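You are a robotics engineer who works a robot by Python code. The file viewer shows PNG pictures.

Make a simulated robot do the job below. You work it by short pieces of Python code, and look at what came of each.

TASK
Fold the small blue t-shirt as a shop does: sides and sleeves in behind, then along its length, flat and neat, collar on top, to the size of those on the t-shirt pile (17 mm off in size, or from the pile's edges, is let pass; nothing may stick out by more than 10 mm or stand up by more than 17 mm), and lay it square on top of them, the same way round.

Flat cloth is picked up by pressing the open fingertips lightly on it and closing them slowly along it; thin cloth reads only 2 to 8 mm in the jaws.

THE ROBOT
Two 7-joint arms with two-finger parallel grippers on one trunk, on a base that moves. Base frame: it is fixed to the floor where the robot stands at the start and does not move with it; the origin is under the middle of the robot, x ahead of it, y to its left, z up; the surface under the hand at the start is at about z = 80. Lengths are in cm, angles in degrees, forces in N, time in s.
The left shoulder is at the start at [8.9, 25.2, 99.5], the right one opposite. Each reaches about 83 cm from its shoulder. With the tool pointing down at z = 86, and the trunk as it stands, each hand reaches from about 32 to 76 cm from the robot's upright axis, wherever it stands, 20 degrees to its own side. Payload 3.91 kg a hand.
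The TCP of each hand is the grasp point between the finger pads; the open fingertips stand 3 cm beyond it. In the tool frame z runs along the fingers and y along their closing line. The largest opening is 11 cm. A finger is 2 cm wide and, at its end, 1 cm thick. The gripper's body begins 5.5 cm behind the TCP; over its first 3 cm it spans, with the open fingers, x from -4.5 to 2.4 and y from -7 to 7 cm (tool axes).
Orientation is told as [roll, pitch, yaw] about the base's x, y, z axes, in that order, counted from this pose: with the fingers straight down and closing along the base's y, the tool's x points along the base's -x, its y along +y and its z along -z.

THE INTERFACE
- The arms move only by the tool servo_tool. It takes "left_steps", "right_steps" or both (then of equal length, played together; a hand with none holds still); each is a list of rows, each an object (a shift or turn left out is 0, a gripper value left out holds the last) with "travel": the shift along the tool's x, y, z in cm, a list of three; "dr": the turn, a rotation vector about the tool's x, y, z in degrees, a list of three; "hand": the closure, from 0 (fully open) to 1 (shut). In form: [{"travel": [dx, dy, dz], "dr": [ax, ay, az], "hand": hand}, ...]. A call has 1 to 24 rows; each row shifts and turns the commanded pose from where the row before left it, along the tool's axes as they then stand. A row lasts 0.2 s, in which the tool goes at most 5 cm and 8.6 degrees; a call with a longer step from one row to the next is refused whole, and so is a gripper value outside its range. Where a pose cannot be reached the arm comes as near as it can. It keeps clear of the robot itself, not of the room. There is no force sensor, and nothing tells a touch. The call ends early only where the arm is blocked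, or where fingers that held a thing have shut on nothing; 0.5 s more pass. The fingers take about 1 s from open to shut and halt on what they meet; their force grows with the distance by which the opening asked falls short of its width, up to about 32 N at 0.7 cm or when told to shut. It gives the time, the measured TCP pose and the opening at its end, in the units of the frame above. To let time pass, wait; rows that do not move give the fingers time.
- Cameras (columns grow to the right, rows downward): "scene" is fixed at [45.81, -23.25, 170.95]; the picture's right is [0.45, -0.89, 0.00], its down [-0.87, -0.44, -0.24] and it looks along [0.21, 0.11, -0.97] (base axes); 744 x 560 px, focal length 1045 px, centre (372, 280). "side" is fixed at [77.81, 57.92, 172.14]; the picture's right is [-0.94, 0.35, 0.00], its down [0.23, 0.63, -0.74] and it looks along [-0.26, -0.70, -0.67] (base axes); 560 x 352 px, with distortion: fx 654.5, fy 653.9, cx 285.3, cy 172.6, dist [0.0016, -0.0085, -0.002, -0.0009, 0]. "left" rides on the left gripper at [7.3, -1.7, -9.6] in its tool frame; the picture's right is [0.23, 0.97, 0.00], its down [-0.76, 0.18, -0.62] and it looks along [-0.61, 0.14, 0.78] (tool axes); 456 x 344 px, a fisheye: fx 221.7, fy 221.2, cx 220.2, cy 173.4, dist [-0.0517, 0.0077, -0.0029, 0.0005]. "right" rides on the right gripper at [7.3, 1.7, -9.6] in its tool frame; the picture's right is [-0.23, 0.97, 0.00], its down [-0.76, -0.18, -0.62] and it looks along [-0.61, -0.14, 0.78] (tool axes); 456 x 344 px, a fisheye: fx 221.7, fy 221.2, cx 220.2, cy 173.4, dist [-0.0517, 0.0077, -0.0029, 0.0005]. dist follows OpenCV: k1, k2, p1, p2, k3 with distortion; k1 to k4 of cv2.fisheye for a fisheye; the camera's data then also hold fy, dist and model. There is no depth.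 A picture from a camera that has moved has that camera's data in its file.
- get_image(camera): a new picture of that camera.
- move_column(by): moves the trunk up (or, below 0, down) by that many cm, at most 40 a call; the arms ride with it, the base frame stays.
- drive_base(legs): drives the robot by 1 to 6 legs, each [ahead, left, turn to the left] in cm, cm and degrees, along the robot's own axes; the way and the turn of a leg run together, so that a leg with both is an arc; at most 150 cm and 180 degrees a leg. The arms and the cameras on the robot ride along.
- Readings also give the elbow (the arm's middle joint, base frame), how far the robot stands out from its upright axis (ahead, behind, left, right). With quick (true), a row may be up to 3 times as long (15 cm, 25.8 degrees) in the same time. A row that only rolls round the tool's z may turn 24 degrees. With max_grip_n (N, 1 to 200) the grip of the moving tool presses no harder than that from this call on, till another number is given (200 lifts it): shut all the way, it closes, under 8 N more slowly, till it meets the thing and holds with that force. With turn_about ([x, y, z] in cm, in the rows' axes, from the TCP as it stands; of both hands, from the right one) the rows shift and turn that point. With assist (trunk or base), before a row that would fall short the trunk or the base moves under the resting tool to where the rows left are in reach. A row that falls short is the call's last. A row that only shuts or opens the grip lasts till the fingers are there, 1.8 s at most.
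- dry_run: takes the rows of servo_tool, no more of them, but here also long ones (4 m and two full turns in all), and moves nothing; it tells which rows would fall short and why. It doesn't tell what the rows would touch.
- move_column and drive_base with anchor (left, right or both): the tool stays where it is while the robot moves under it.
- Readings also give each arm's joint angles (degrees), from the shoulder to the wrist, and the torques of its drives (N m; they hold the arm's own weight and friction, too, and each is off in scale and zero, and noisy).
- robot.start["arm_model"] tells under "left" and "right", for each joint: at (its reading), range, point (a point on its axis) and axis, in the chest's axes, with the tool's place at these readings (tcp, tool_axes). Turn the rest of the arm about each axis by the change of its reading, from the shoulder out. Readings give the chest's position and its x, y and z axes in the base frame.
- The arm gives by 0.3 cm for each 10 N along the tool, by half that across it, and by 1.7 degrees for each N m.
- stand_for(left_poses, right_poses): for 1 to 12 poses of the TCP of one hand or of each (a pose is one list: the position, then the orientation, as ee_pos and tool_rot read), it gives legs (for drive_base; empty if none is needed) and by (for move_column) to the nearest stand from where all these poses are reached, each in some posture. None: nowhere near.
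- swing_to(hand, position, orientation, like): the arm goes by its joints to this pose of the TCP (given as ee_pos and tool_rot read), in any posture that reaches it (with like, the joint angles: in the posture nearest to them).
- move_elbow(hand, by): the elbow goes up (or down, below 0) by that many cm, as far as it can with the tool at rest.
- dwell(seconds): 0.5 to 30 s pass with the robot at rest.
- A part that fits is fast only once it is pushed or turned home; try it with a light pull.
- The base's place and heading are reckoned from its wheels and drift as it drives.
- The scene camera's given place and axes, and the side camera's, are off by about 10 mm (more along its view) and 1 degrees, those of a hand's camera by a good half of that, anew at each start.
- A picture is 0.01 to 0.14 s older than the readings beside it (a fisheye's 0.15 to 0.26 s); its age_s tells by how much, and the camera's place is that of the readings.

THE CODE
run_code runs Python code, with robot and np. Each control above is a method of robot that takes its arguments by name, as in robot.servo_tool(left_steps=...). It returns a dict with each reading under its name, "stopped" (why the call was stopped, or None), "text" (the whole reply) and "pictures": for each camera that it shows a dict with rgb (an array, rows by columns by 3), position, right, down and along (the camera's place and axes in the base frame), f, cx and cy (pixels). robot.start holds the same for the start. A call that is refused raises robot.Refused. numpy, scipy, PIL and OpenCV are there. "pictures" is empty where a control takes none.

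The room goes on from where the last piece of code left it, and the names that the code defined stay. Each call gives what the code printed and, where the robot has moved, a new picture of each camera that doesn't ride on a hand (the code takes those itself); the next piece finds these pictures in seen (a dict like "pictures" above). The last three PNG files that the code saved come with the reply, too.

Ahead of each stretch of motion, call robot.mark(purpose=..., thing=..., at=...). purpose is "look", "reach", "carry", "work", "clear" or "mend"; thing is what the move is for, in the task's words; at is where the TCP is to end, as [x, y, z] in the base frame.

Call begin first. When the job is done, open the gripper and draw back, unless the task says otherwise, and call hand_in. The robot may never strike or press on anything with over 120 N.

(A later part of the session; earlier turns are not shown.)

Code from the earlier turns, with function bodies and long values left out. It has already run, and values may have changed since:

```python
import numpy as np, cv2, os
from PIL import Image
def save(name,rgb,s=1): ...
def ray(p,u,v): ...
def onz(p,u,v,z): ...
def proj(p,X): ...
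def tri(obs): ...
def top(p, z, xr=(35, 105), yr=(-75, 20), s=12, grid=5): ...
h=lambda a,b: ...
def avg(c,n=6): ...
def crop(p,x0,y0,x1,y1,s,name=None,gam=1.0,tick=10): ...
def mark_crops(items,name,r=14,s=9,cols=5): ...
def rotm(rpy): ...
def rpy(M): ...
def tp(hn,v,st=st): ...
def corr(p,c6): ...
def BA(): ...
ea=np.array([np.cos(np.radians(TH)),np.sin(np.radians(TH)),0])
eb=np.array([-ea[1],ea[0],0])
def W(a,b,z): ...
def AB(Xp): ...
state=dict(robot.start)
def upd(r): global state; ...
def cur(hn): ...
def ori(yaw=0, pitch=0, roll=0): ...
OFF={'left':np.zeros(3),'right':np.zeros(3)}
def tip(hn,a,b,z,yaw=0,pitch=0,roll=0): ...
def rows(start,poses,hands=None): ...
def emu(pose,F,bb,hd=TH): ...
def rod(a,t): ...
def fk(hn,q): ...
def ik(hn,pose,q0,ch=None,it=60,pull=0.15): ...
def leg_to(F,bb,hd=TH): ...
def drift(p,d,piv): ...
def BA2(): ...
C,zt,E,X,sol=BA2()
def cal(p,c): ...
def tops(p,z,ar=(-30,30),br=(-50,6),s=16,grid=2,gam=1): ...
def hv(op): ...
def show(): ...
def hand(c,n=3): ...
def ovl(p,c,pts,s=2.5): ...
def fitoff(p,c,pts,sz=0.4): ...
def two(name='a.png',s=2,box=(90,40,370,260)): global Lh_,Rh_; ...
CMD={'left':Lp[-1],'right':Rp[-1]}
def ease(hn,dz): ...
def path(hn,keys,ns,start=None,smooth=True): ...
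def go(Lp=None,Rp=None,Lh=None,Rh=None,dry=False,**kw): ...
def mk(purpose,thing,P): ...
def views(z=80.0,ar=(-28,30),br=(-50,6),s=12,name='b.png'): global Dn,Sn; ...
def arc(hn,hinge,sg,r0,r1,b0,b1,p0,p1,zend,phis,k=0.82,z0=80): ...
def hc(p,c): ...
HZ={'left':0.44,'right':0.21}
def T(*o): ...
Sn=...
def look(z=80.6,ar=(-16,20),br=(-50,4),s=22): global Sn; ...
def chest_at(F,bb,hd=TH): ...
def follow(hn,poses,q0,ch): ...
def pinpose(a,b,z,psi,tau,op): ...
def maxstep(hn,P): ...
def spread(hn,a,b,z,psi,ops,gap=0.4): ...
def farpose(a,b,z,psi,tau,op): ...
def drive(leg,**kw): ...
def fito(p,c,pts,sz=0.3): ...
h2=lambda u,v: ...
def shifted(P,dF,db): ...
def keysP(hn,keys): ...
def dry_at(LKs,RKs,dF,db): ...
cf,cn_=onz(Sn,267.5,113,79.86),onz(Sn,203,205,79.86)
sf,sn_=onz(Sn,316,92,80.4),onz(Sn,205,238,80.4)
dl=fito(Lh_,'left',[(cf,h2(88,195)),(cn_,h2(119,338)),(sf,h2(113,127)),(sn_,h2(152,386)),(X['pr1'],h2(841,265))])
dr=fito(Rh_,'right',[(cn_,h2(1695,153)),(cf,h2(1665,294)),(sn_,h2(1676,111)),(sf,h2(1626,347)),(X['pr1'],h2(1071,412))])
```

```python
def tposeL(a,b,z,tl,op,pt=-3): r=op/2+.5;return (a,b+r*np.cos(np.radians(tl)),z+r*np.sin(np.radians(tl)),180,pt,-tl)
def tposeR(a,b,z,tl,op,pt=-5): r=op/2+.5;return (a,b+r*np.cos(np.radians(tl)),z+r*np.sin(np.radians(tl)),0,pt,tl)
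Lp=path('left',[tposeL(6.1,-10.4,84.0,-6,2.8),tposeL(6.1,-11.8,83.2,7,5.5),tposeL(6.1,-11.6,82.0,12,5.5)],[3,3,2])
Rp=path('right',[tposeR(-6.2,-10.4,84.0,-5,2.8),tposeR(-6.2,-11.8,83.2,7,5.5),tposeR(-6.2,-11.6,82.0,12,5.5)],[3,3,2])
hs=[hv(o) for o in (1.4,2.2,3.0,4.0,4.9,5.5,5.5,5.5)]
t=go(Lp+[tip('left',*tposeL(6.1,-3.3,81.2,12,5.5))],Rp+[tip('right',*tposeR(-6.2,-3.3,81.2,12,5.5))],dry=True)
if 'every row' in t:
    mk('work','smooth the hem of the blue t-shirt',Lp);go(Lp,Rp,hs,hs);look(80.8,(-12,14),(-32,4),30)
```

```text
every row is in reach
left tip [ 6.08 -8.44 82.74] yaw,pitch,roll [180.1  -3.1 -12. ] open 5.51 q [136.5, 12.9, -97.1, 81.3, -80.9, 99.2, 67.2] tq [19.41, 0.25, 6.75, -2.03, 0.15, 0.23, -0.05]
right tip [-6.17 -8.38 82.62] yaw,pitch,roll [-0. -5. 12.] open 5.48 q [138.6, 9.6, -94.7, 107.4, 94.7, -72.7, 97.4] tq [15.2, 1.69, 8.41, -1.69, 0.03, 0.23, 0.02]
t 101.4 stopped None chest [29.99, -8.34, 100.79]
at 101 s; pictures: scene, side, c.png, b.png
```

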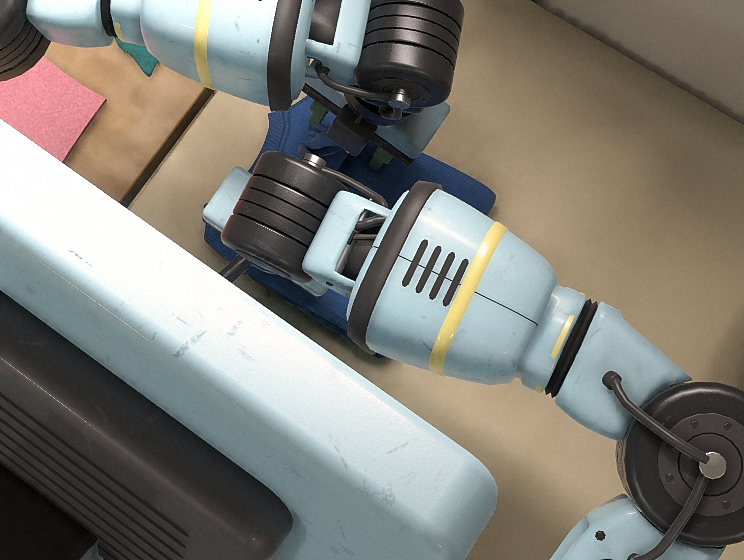

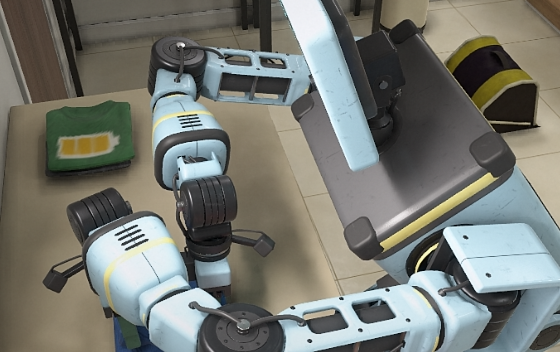

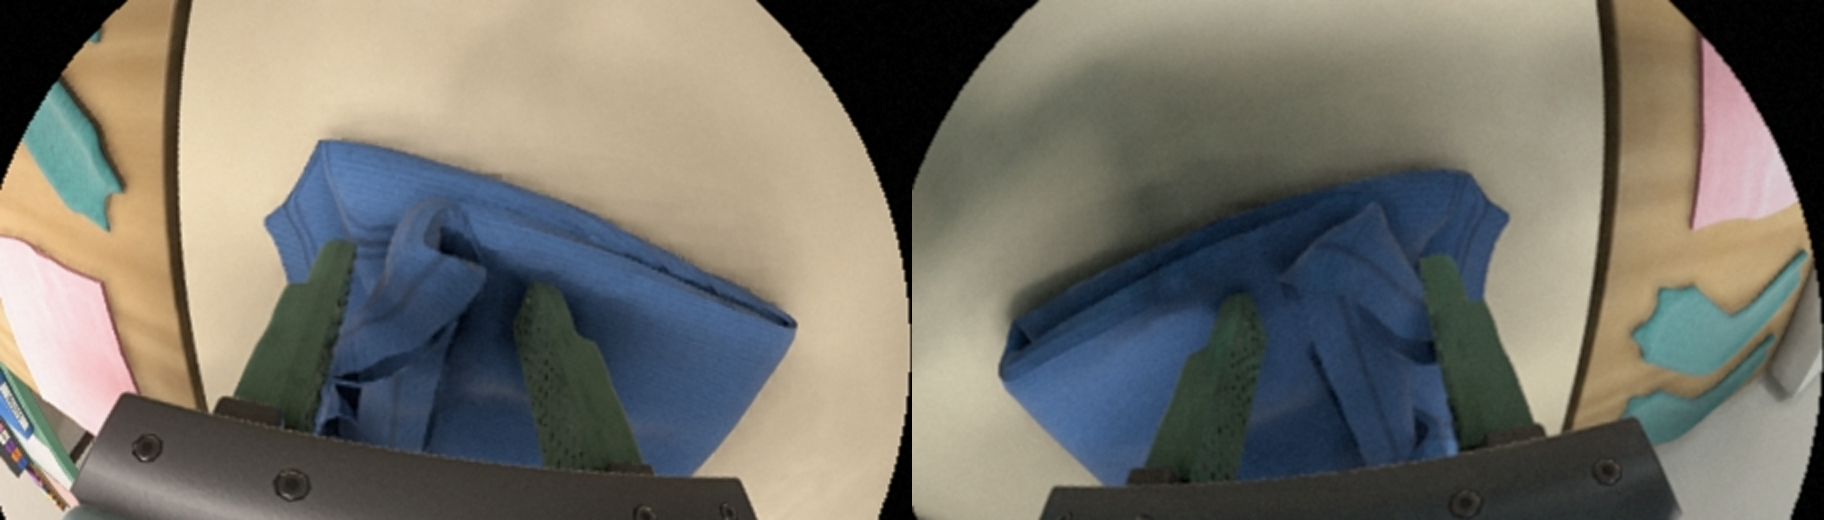

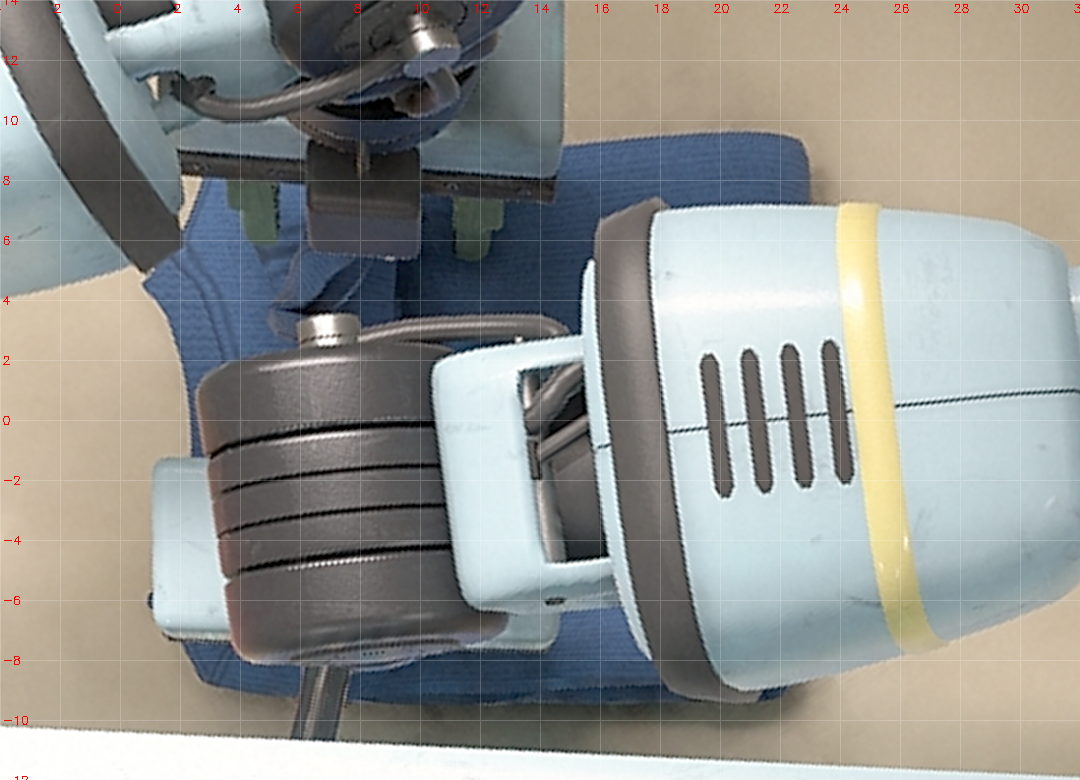

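```python
Lp=path('left',[tposeL(5.7,-10.2,81.5,12,5.5),tposeL(5.5,-6.5,81.3,12,5.5),tposeL(5.5,-3.2,81.15,12,5.5)],[2,5,5])
Rp=path('right',[tposeR(-5.8,-10.2,81.55,12,5.5),tposeR(-5.6,-6.5,81.35,12,5.5),tposeR(-5.6,-3.2,81.2,12,5.5)],[2,5,5])
t=go(Lp,Rp,dry=True)
if 'every row' in t:
    mk('work','smooth the hem of the blue t-shirt',Lp);go(Lp,Rp);look(80.8,(-12,14),(-32,4),30)
```

```text
every row is in reach
left tip [ 5.43 -0.05 81.82] yaw,pitch,roll [180.   -3.2 -11.9] open 5.51 q [137.9, 26.3, -99.9, 92.2, -81.8, 97.2, 64.2] tq [19.49, 0.28, 6.95, -2.29, 0.05, 0.28, 0.04]
right tip [-5.6   0.   81.85] yaw,pitch,roll [ 0.  -5.  11.9] open 5.48 q [137.2, -4.8, -94.4, 91.4, 94.9, -73.2, 95.9] tq [15.06, 2.14, 8.03, -1.28, -0.13, 0.31, 0.05]
t 104.2 stopped None chest [30.04, -8.33, 100.67]
at 104 s; pictures: scene, side, c.png, b.png
```

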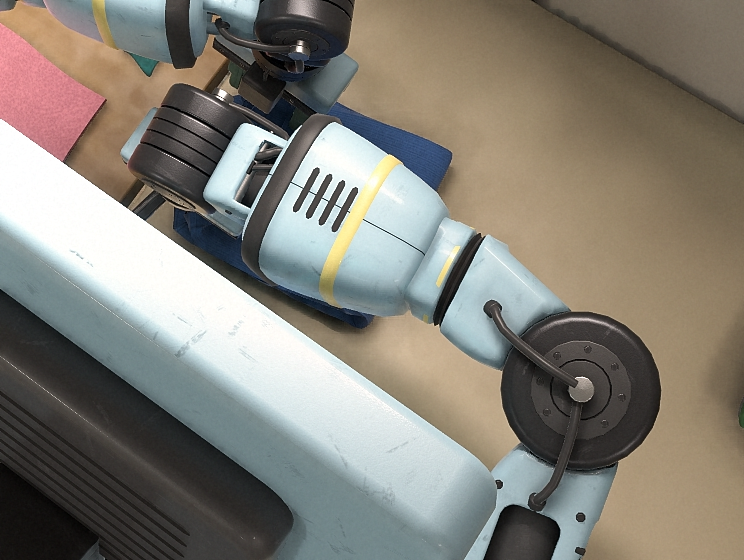

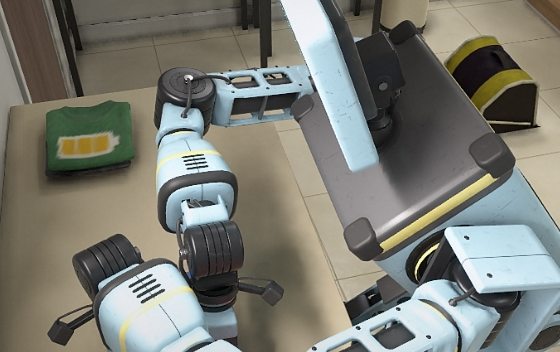

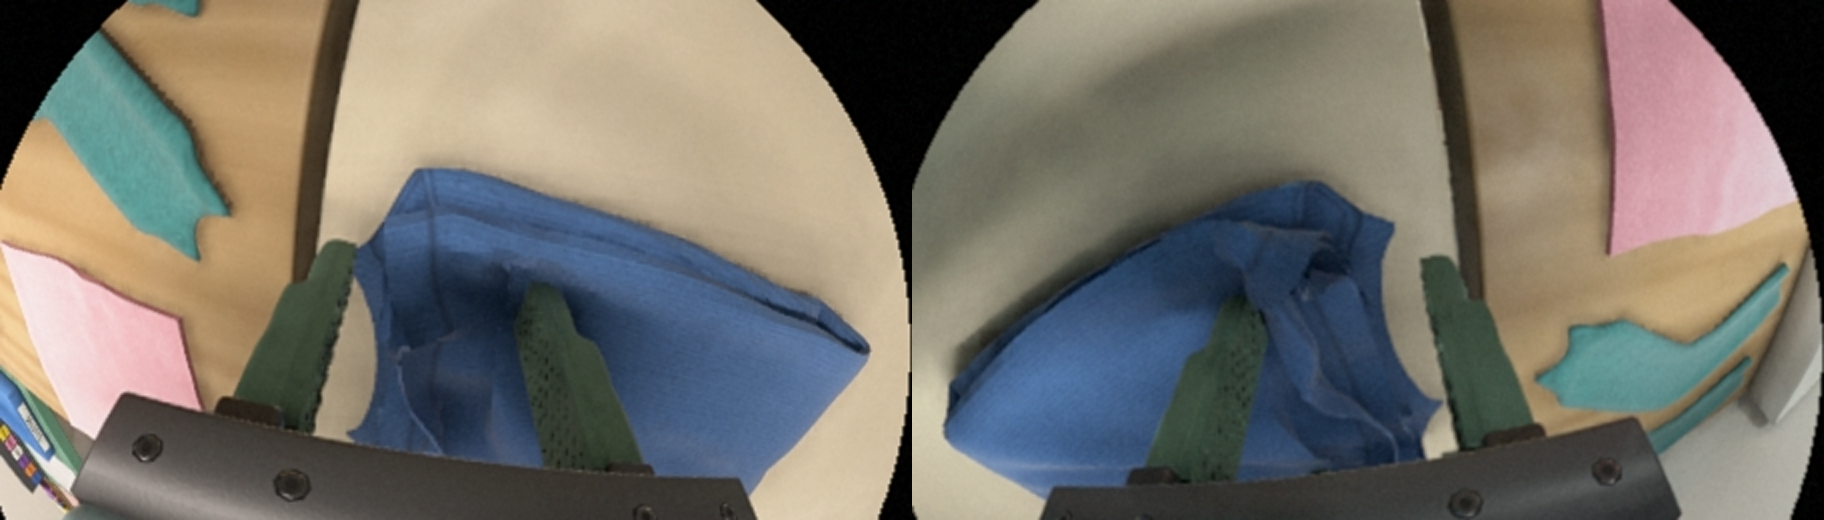

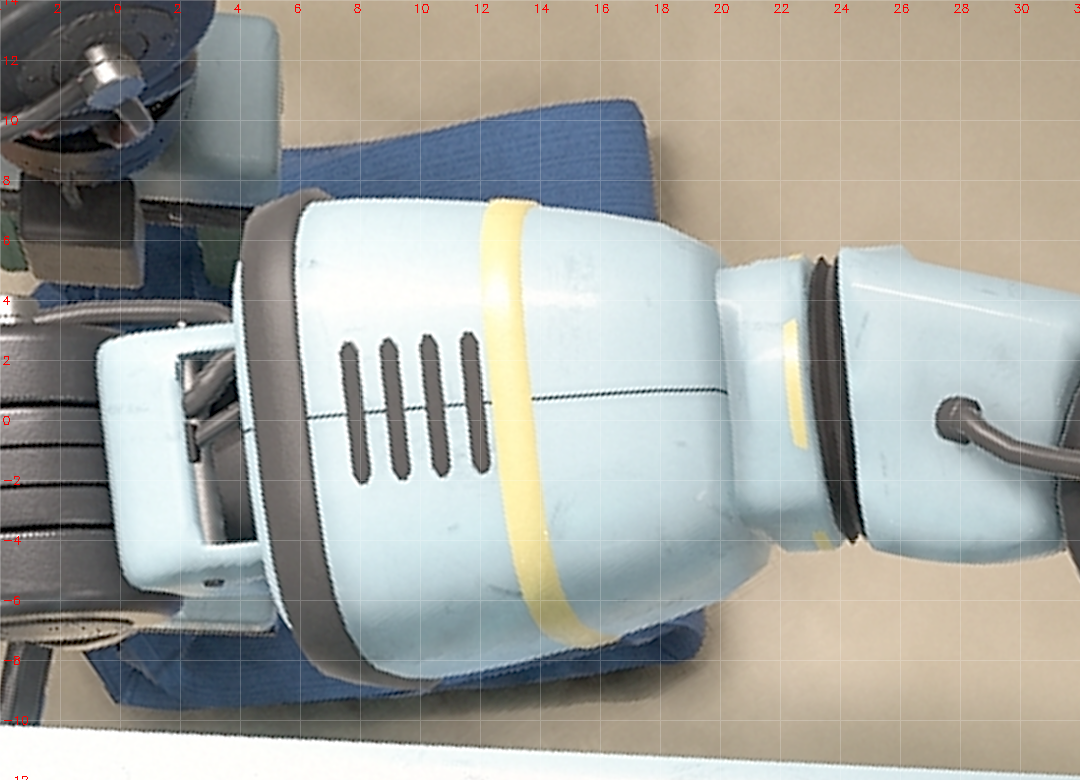

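```python
Lq,Rq=hc(Lh_,'left'),hc(Rh_,'right')
crop(Lh_,150,70,350,250,6,'a.png',0.6);crop(Rh_,110,70,310,250,6,'b.png',0.6)
Image.fromarray(np.hstack([tops(Lq,80.8,(-13,13),(-22,7),24,gam=.6),tops(Rq,80.8,(-13,13),(-22,7),24,gam=.6)])).save('c.png')
```

```text
at 104 s; pictures: a.png, b.png, c.png
```

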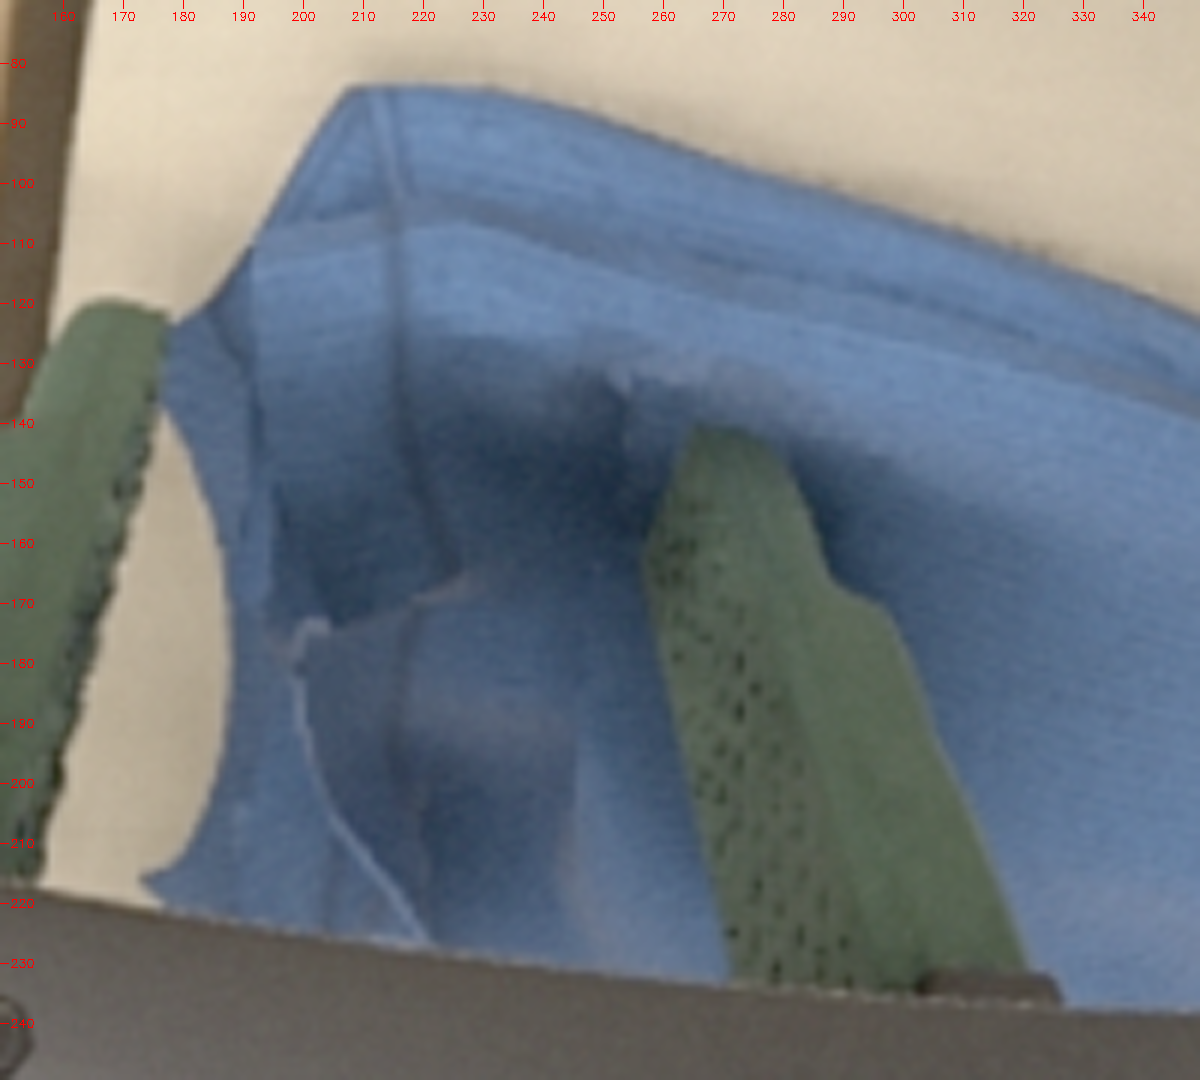

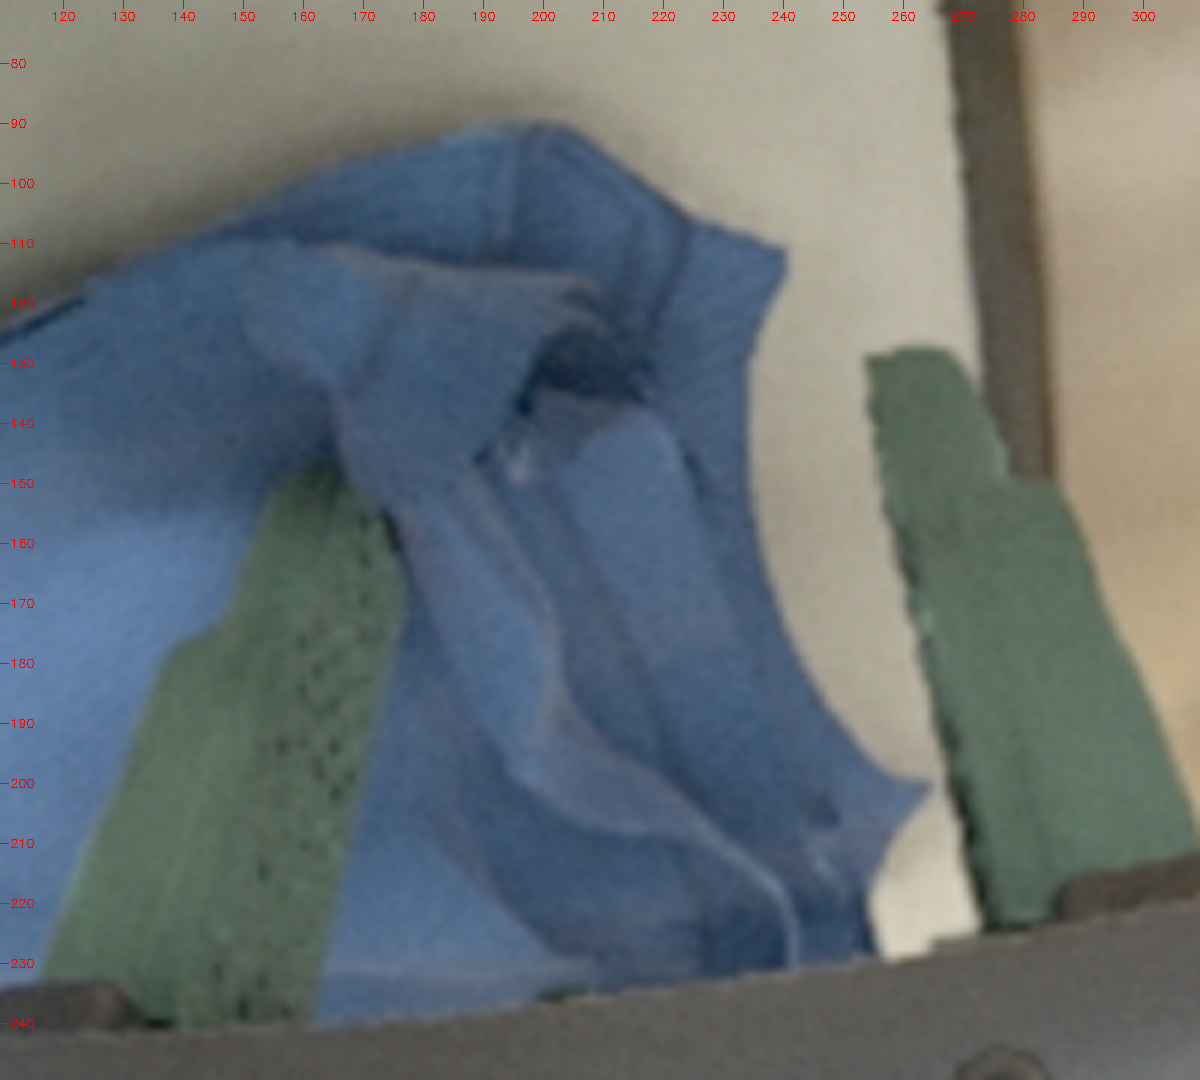

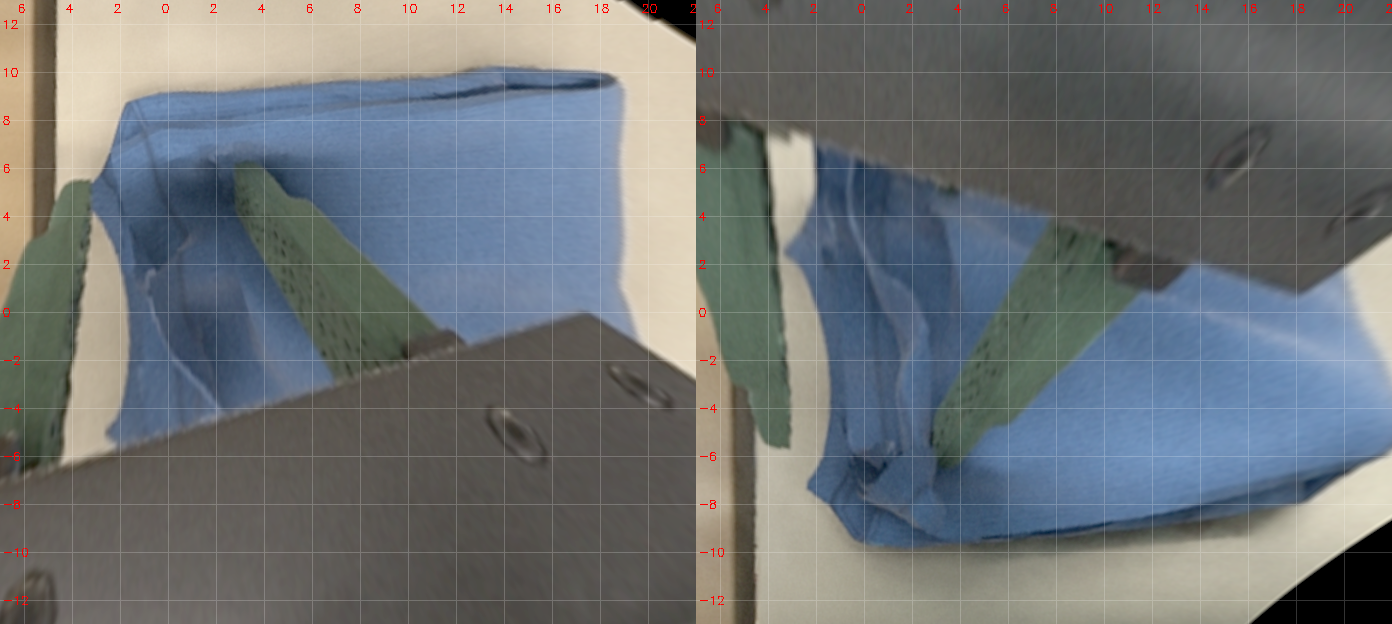

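```python
opsL=[4.5,3.5,2.5,2.0]
Lp=[tip('left',*tposeL(5.5,-3.2,z,tl,op,pt)) for z,tl,op,pt in((81.05,13,4.5,-2.5),(80.9,14,3.5,-2),(80.8,11,2.5,-1),(80.65,4,2,-.5),(80.5,0,2,0))]
Lh=[hv(o) for o in(4.5,3.5,2.5,2,2)]
R1p=[CMD['right']]*5
R2p=path('right',[tposeR(-5.9,-1.5,81.35,16,5.5),tposeR(-6.1,0.7,81.15,20,5.5)],[4,5])
Lp+=[Lp[-1]]*9;Lh+=[None]*9;Rp=R1p+R2p
t=go(Lp,Rp,dry=True)
if 'every row' in t:
    mk('mend','curled near hem of the blue t-shirt',Rp);go(Lp,Rp,Lh,None);look(80.8,(-12,14),(-28,8),30)
    crop(Rh_,110,70,310,250,5,'a.png',0.6)
```

```text
every row is in reach
left tip [ 5.48 -1.65 80.69] yaw,pitch,roll [180.2   0.4   0.1] open 1.96 q [134.6, 32.2, -96.0, 97.7, -83.3, 87.4, 65.2] tq [16.29, -0.52, 6.83, -1.81, 0.15, -0.25, 0.07]
right tip [-6.11  3.73 82.28] yaw,pitch,roll [ 0.2 -5.  19.8] open 5.48 q [135.5, -6.2, -93.2, 90.4, 92.2, -66.6, 96.6] tq [14.87, 1.69, 8.28, -0.88, -0.12, 0.45, 0.12]
t 107.6 stopped None chest [30.02, -8.33, 100.67]
at 108 s; pictures: scene, side, c.png, b.png, a.png
```

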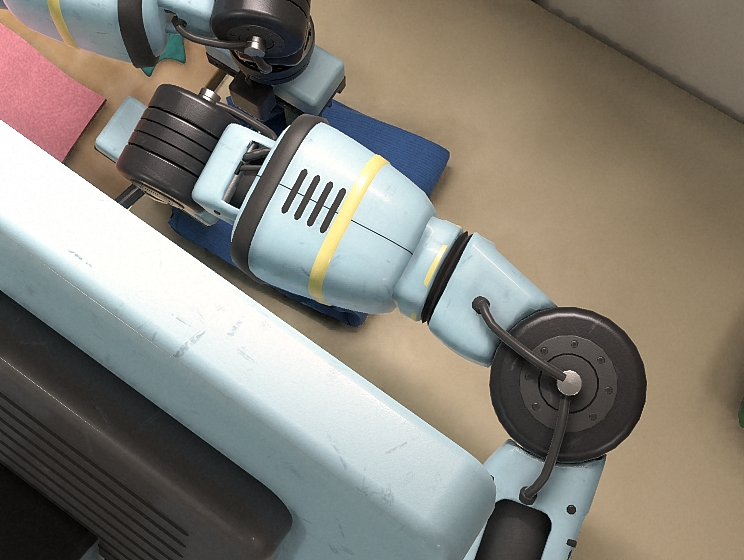

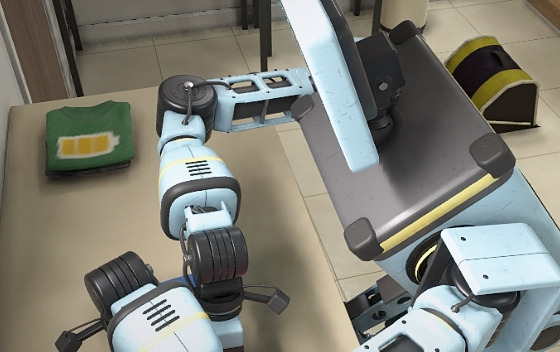

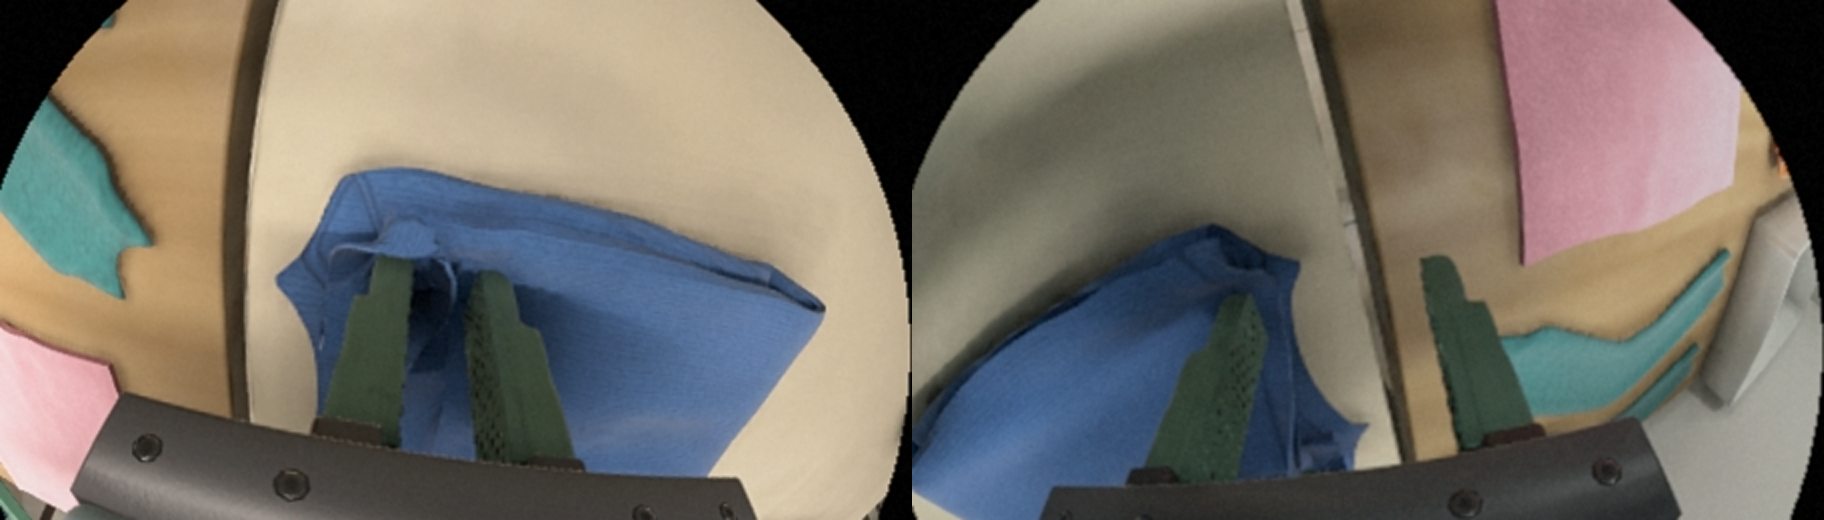

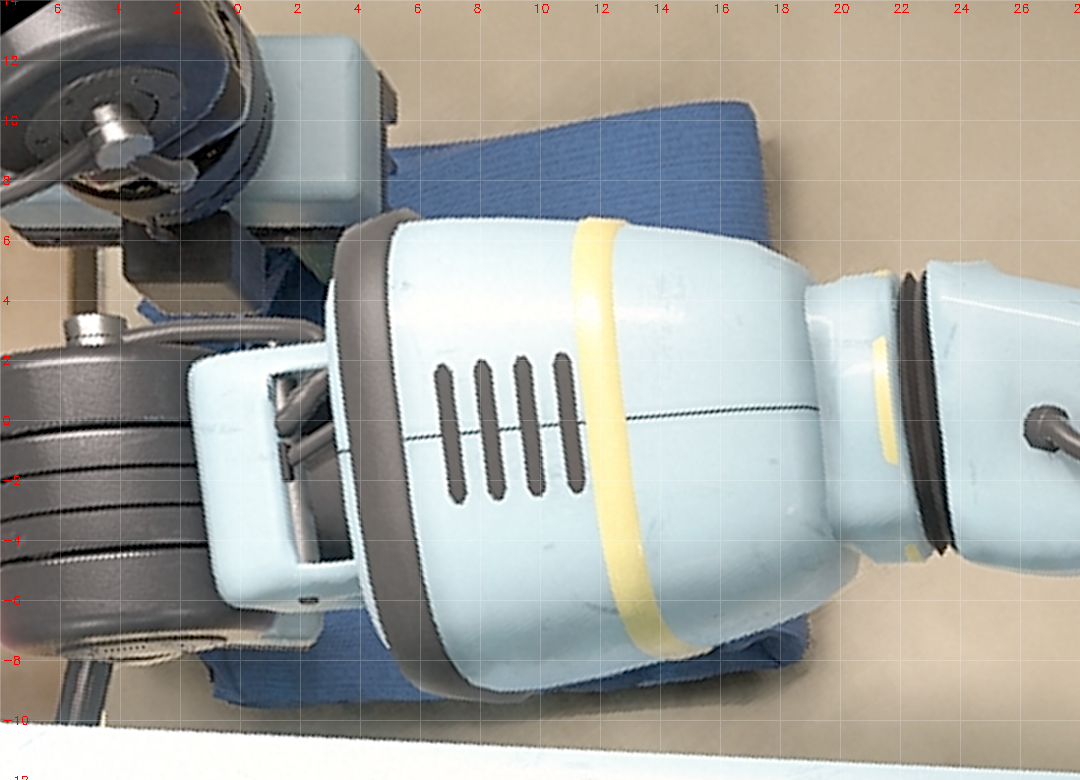

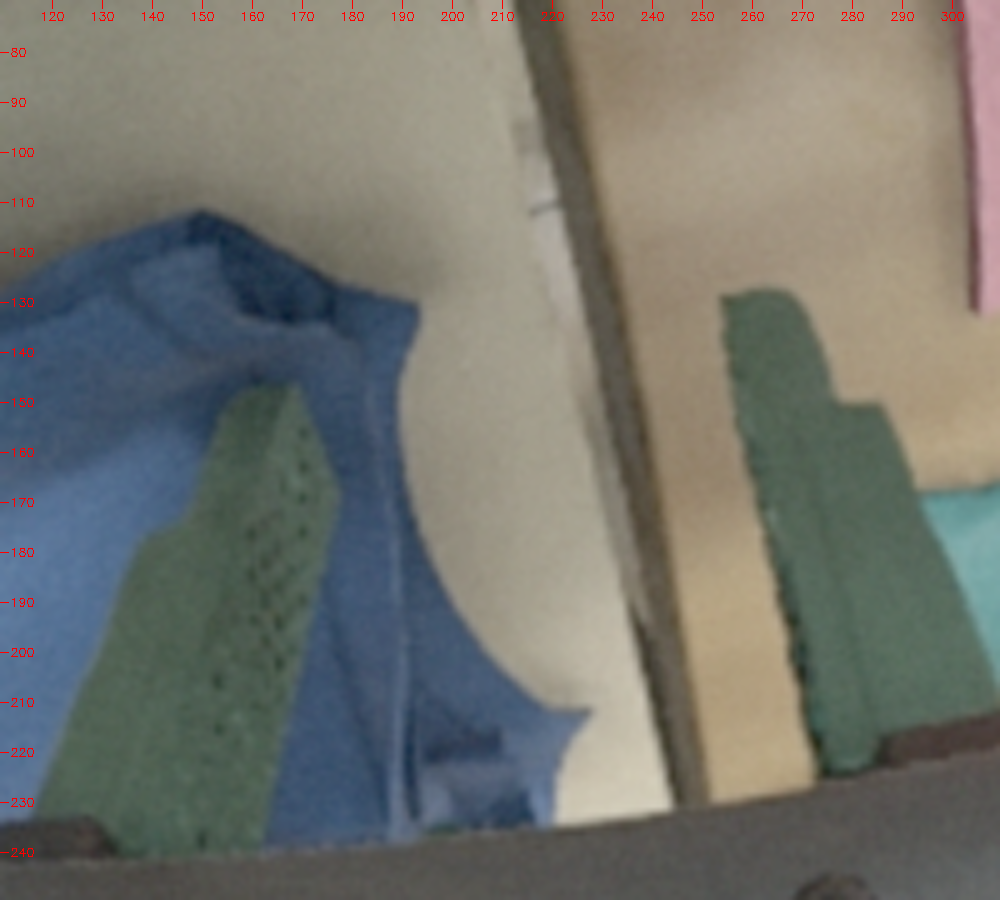

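```python
crop(Lh_,120,70,290,240,6,'a.png',0.55)
```

```text
at 108 s; pictures: a.png
```

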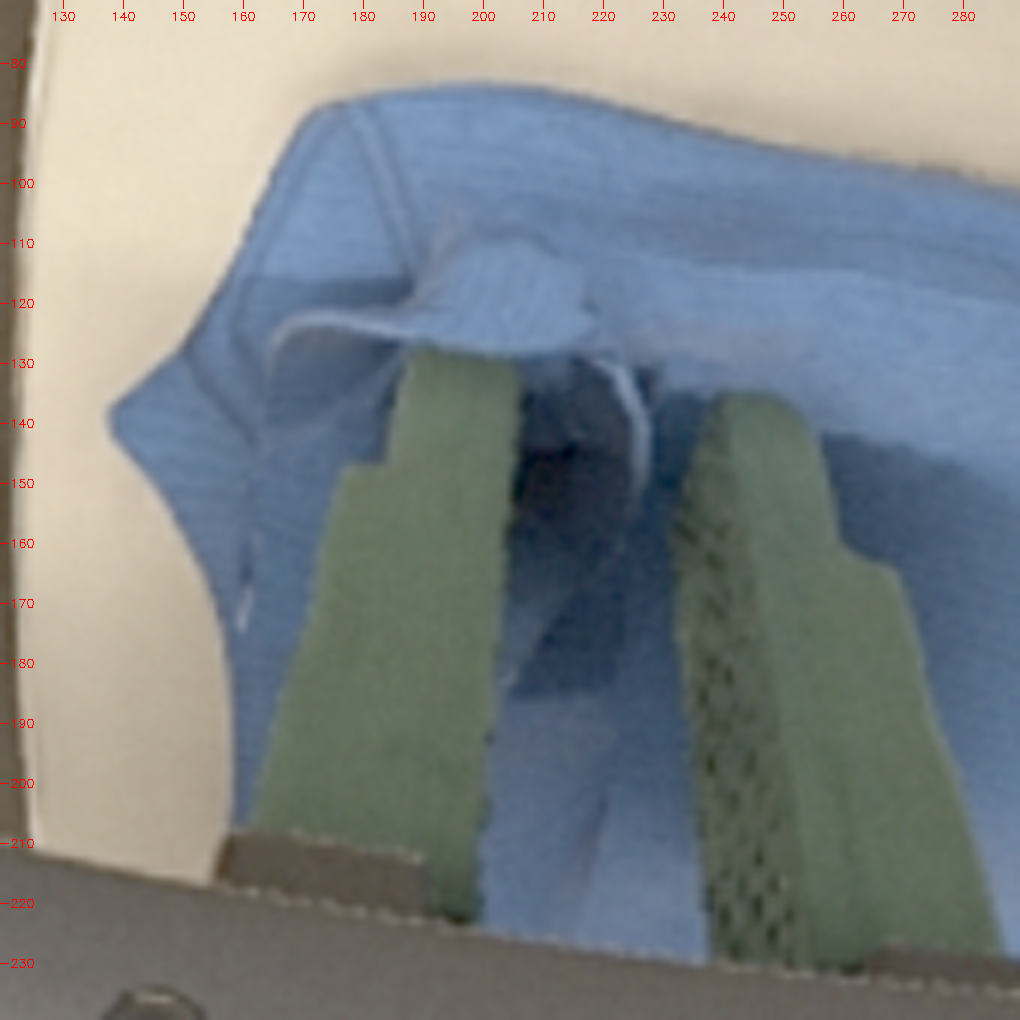

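```python
Rp=path('right',[tposeR(-6.1,0.6,80.55,20,5.5)],[2]);Rp+=[Rp[-1]]*10
Lp=[CMD['left']]+path('left',[tposeL(5.5,-3.2,81.2,20,2.0,-1),tposeL(5.9,-1.0,81.1,20,3.5,-1),tposeL(6.1,1.9,81.0,20,4.5,-1)],[3,3,5])
Lh=[None]*4+[hv(o) for o in(2.5,3,3.5,4,4.5,4.5,4.5,4.5)]
print(maxstep('left',Lp))
t=go(Lp,Rp,dry=True)
if 'every row' in t:
    mk('mend','far hem of the blue t-shirt',Lp);go(Lp,Rp,Lh,None);look(80.8,(-12,14),(-28,8),30)
    Lq,Rq=hc(Lh_,'left'),hc(Rh_,'right')
    Image.fromarray(np.hstack([tops(Lq,80.6,(-13,13),(-22,7),24,gam=.6),tops(Rq,80.6,(-13,13),(-22,7),24,gam=.6)])).save('a.png')
```

```text
(np.float64(1.23), np.float64(9.64))
every row is in reach
Traceback (most recent call last):
  File "code60", line 8, in <module>
    mk('mend','far hem of the blue t-shirt',Lp);go(Lp,Rp,Lh,None);look(80.8,(-12,14),(-28,8),30)
                                                ~~^^^^^^^^^^^^^^^
  File "code17", line 16, in go
    r=upd(robot.servo_tool(**a,**kw))
          ~~~~~~~~~~~~~~~~^^^^^^^^^^
Refused: row 2 steps farther than a row can; nothing moved
at 108 s; pictures: scene, side
```

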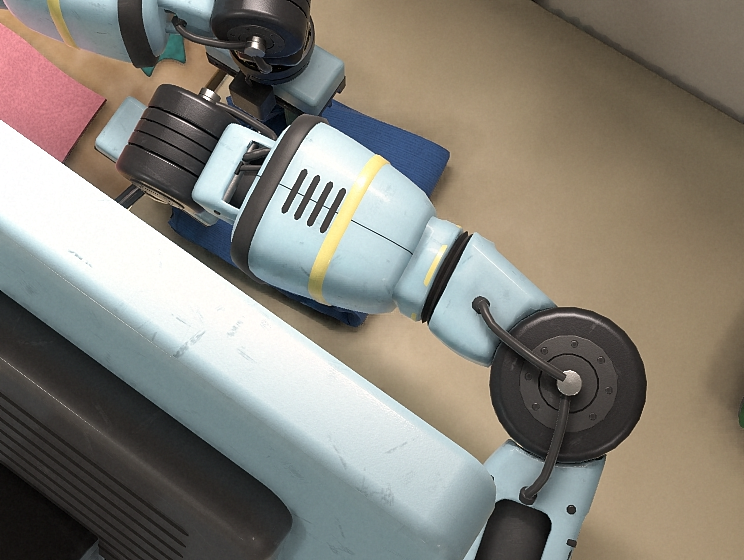

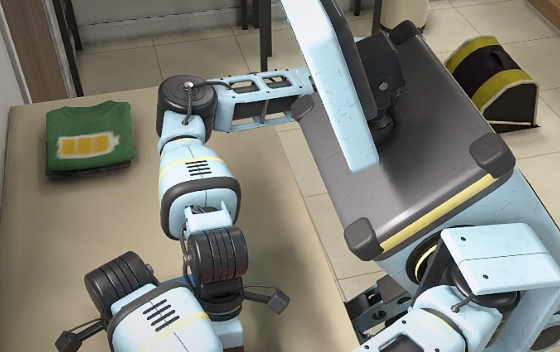

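```python
Rp=path('right',[tposeR(-6.1,0.6,80.55,20,5.5)],[2]);Rp+=[Rp[-1]]*10
Lp=path('left',[tposeL(5.5,-3.2,81.2,18,2.0,-1),tposeL(5.9,-1.0,81.1,20,3.5,-1),tposeL(6.1,1.9,81.0,20,4.5,-1)],[4,3,5])
print(maxstep('left',Lp))
mk('mend','far hem of the blue t-shirt',Lp);go(Lp,Rp,Lh,None);look(80.8,(-12,14),(-28,8),30)
Lq,Rq=hc(Lh_,'left'),hc(Rh_,'right')
Image.fromarray(np.hstack([tops(Lq,80.6,(-13,13),(-22,7),24,gam=.6),tops(Rq,80.6,(-13,13),(-22,7),24,gam=.6)])).save('a.png')
```

```text
(np.float64(1.19), np.float64(6.38))
left tip [ 6.04  4.42 82.03] yaw,pitch,roll [180.2  -1.2 -19.8] open 4.48 q [139.1, 28.5, -102.5, 93.8, -86.7, 101.4, 63.1] tq [19.46, 0.28, 6.95, -1.98, -0.14, 0.34, -0.07]
right tip [-6.07  3.62 81.76] yaw,pitch,roll [ 0.2 -4.9 19.7] open 5.48 q [135.0, -6.1, -93.7, 90.6, 91.7, -66.3, 96.7] tq [14.72, 1.47, 7.44, -0.96, 0.03, 0.14, 0.07]
t 110.3 stopped None chest [30.03, -8.33, 100.67]
at 115 s; pictures: scene, side, c.png, b.png, a.png
```

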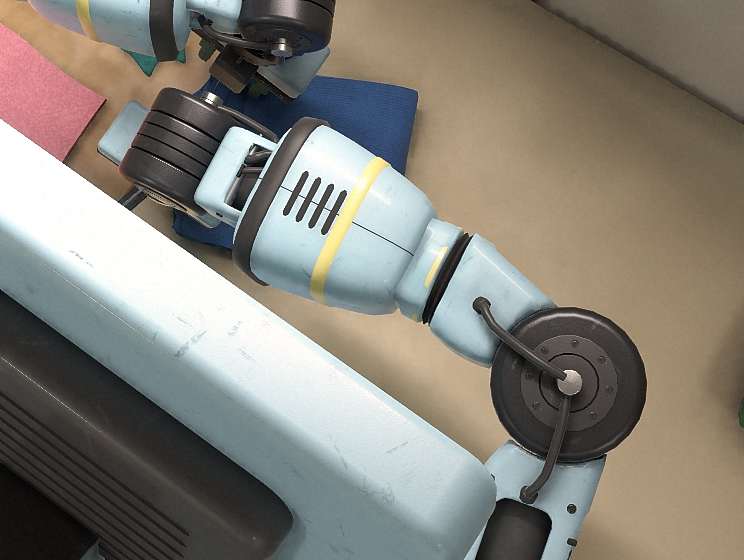

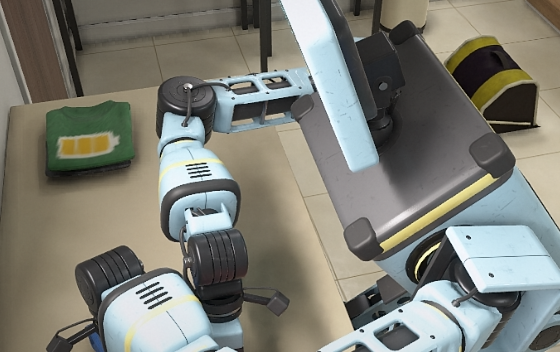

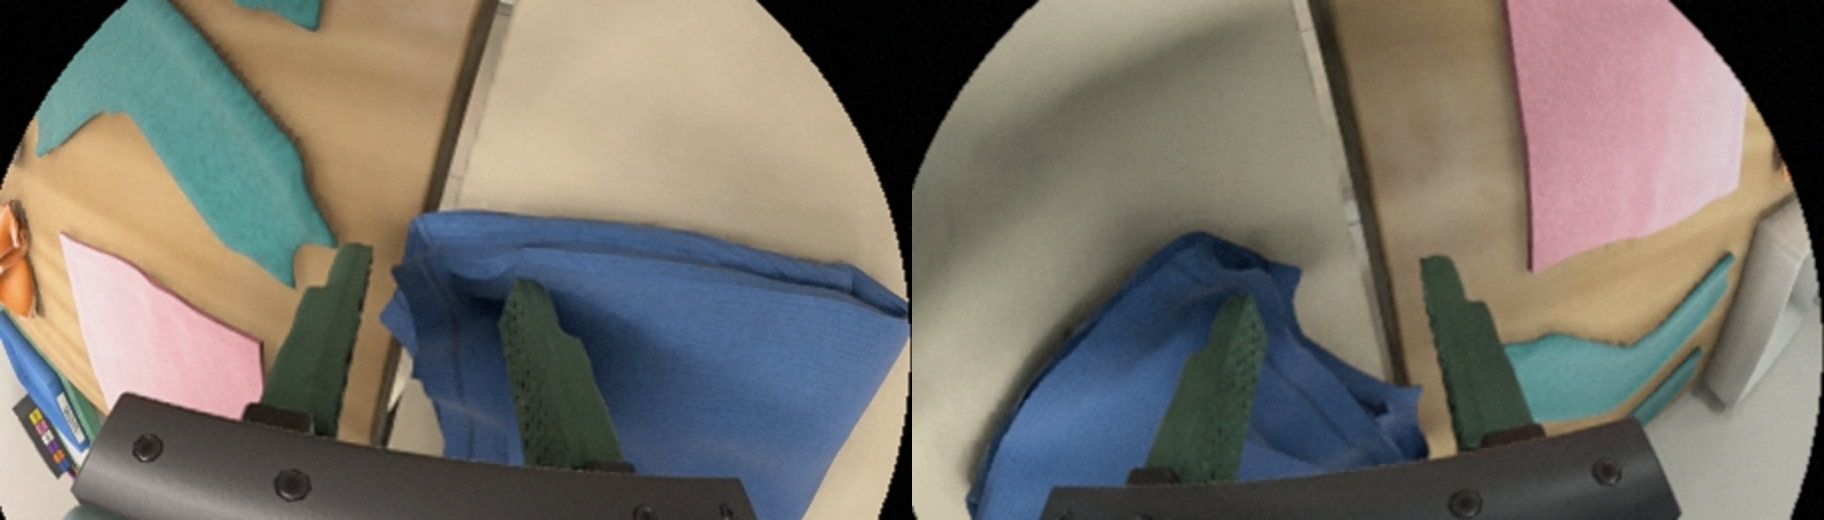

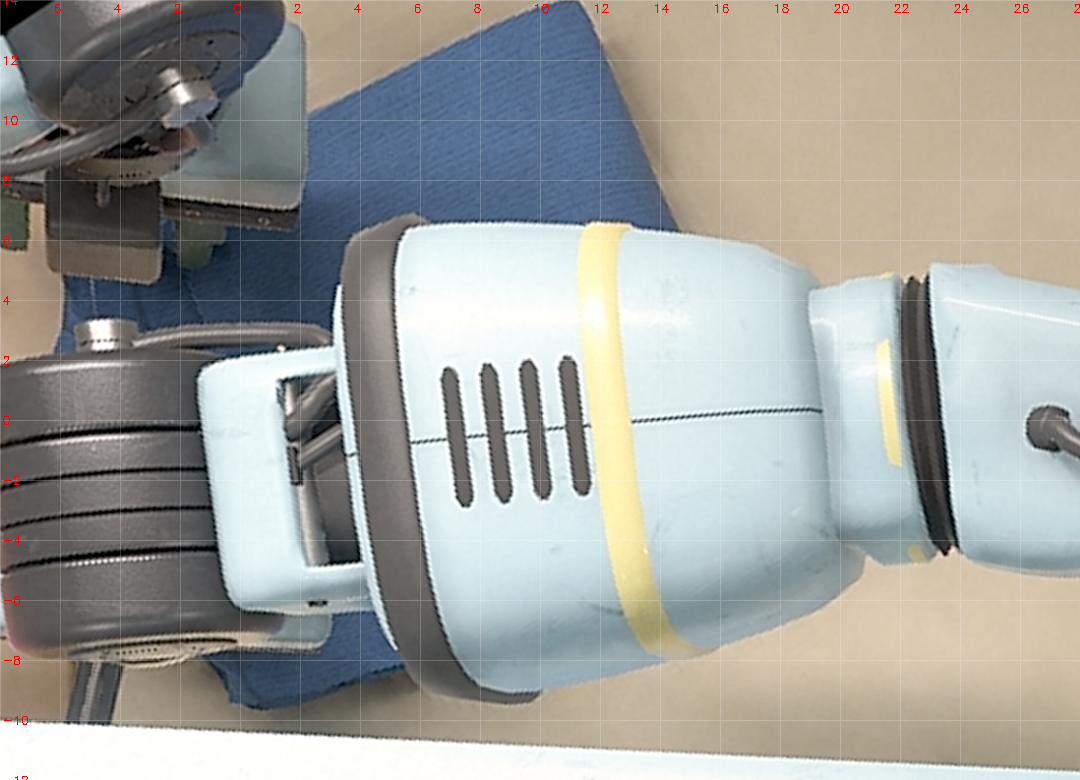

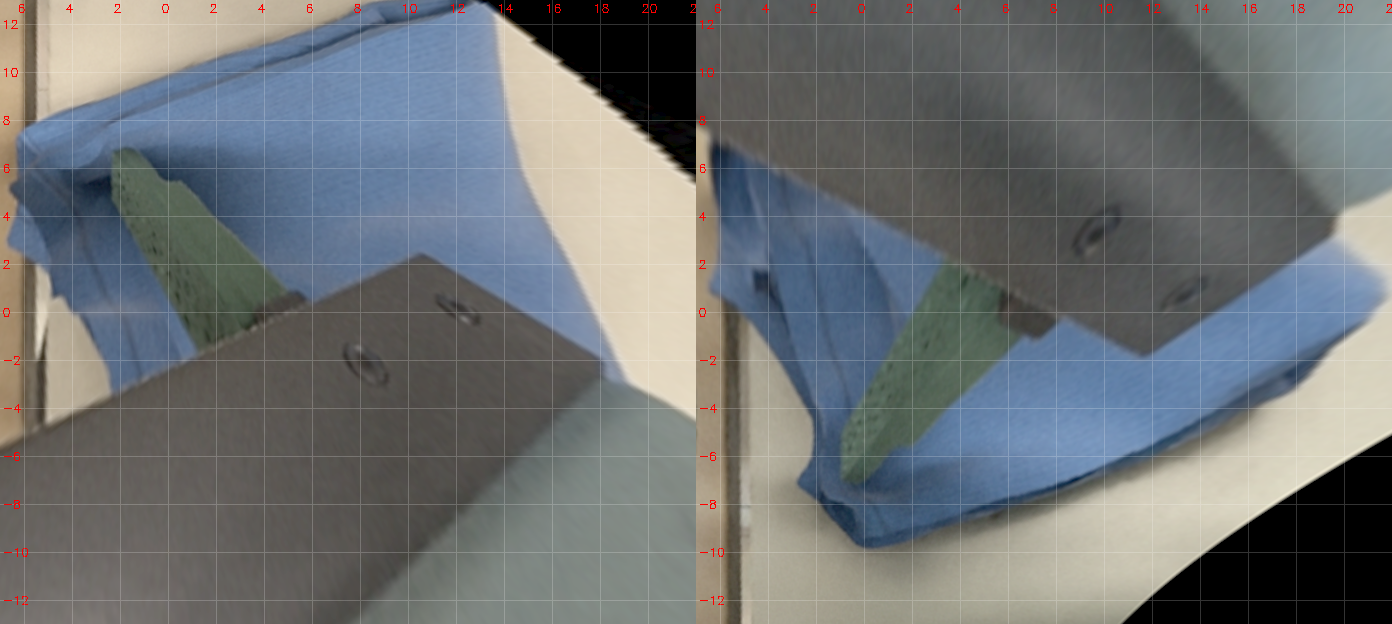

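```python
Lp=path('left',[tposeL(6.1,1.7,80.75,20,4.5,-1),tposeL(6.3,-3.2,80.75,20,4.5,-1),tposeL(6.3,-8.6,80.75,20,4.5,-1),tposeL(6.3,-8.6,83,13,4.5,-1),(6.2,-7.5,86,180,-1,0)],[1,5,6,2,3])
Rp=path('right',[tposeR(-6.1,0.6,80.6,20,5.5),tposeR(-5.8,-1.2,80.6,20,5.5),tposeR(-5.5,-5.1,80.6,20,5.5),tposeR(-5.5,-5.1,83,13,5.5),(-6.0,-6.5,86,0,-4,0)],[1,5,6,2,3])
print(maxstep('left',Lp),maxstep('right',Rp))
hs=[None]*14+[hv(5)]*3
t=go(Lp,Rp,dry=True)
if 'every row' in t:
    mk('mend','square the folded blue t-shirt',Lp);go(Lp,Rp,hs,hs);look(80.8,(-12,14),(-32,4),30)
    Lq,Rq=hc(Lh_,'left'),hc(Rh_,'right')
    Image.fromarray(np.hstack([tops(Lq,80.6,(-13,13),(-28,1),24,gam=.6),tops(Rq,80.6,(-13,13),(-28,1),24,gam=.6)])).save('a.png')
```

```text
(np.float64(1.27), np.float64(4.66)) (np.float64(2.16), np.float64(4.69))
every row is in reach
left tip [ 6.1  -7.54 86.07] yaw,pitch,roll [180.   -1.   -0.2] open 5.03 q [137.5, 21.8, -91.7, 88.1, -78.5, 93.5, 66.5] tq [19.62, 0.25, 7.02, -2.24, 0.22, 0.0, 0.06]
right tip [-6.05 -6.53 86.11] yaw,pitch,roll [-0.  -4.1  0. ] open 5.0 q [144.1, -1.3, -93.5, 93.9, 103.8, -85.3, 94.2] tq [14.73, 2.15, 7.99, -2.3, 0.07, -0.08, 0.03]
t 120.5 stopped None chest [30.0, -8.36, 100.8]
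at 120 s; pictures: scene, side, c.png, b.png, a.png
```

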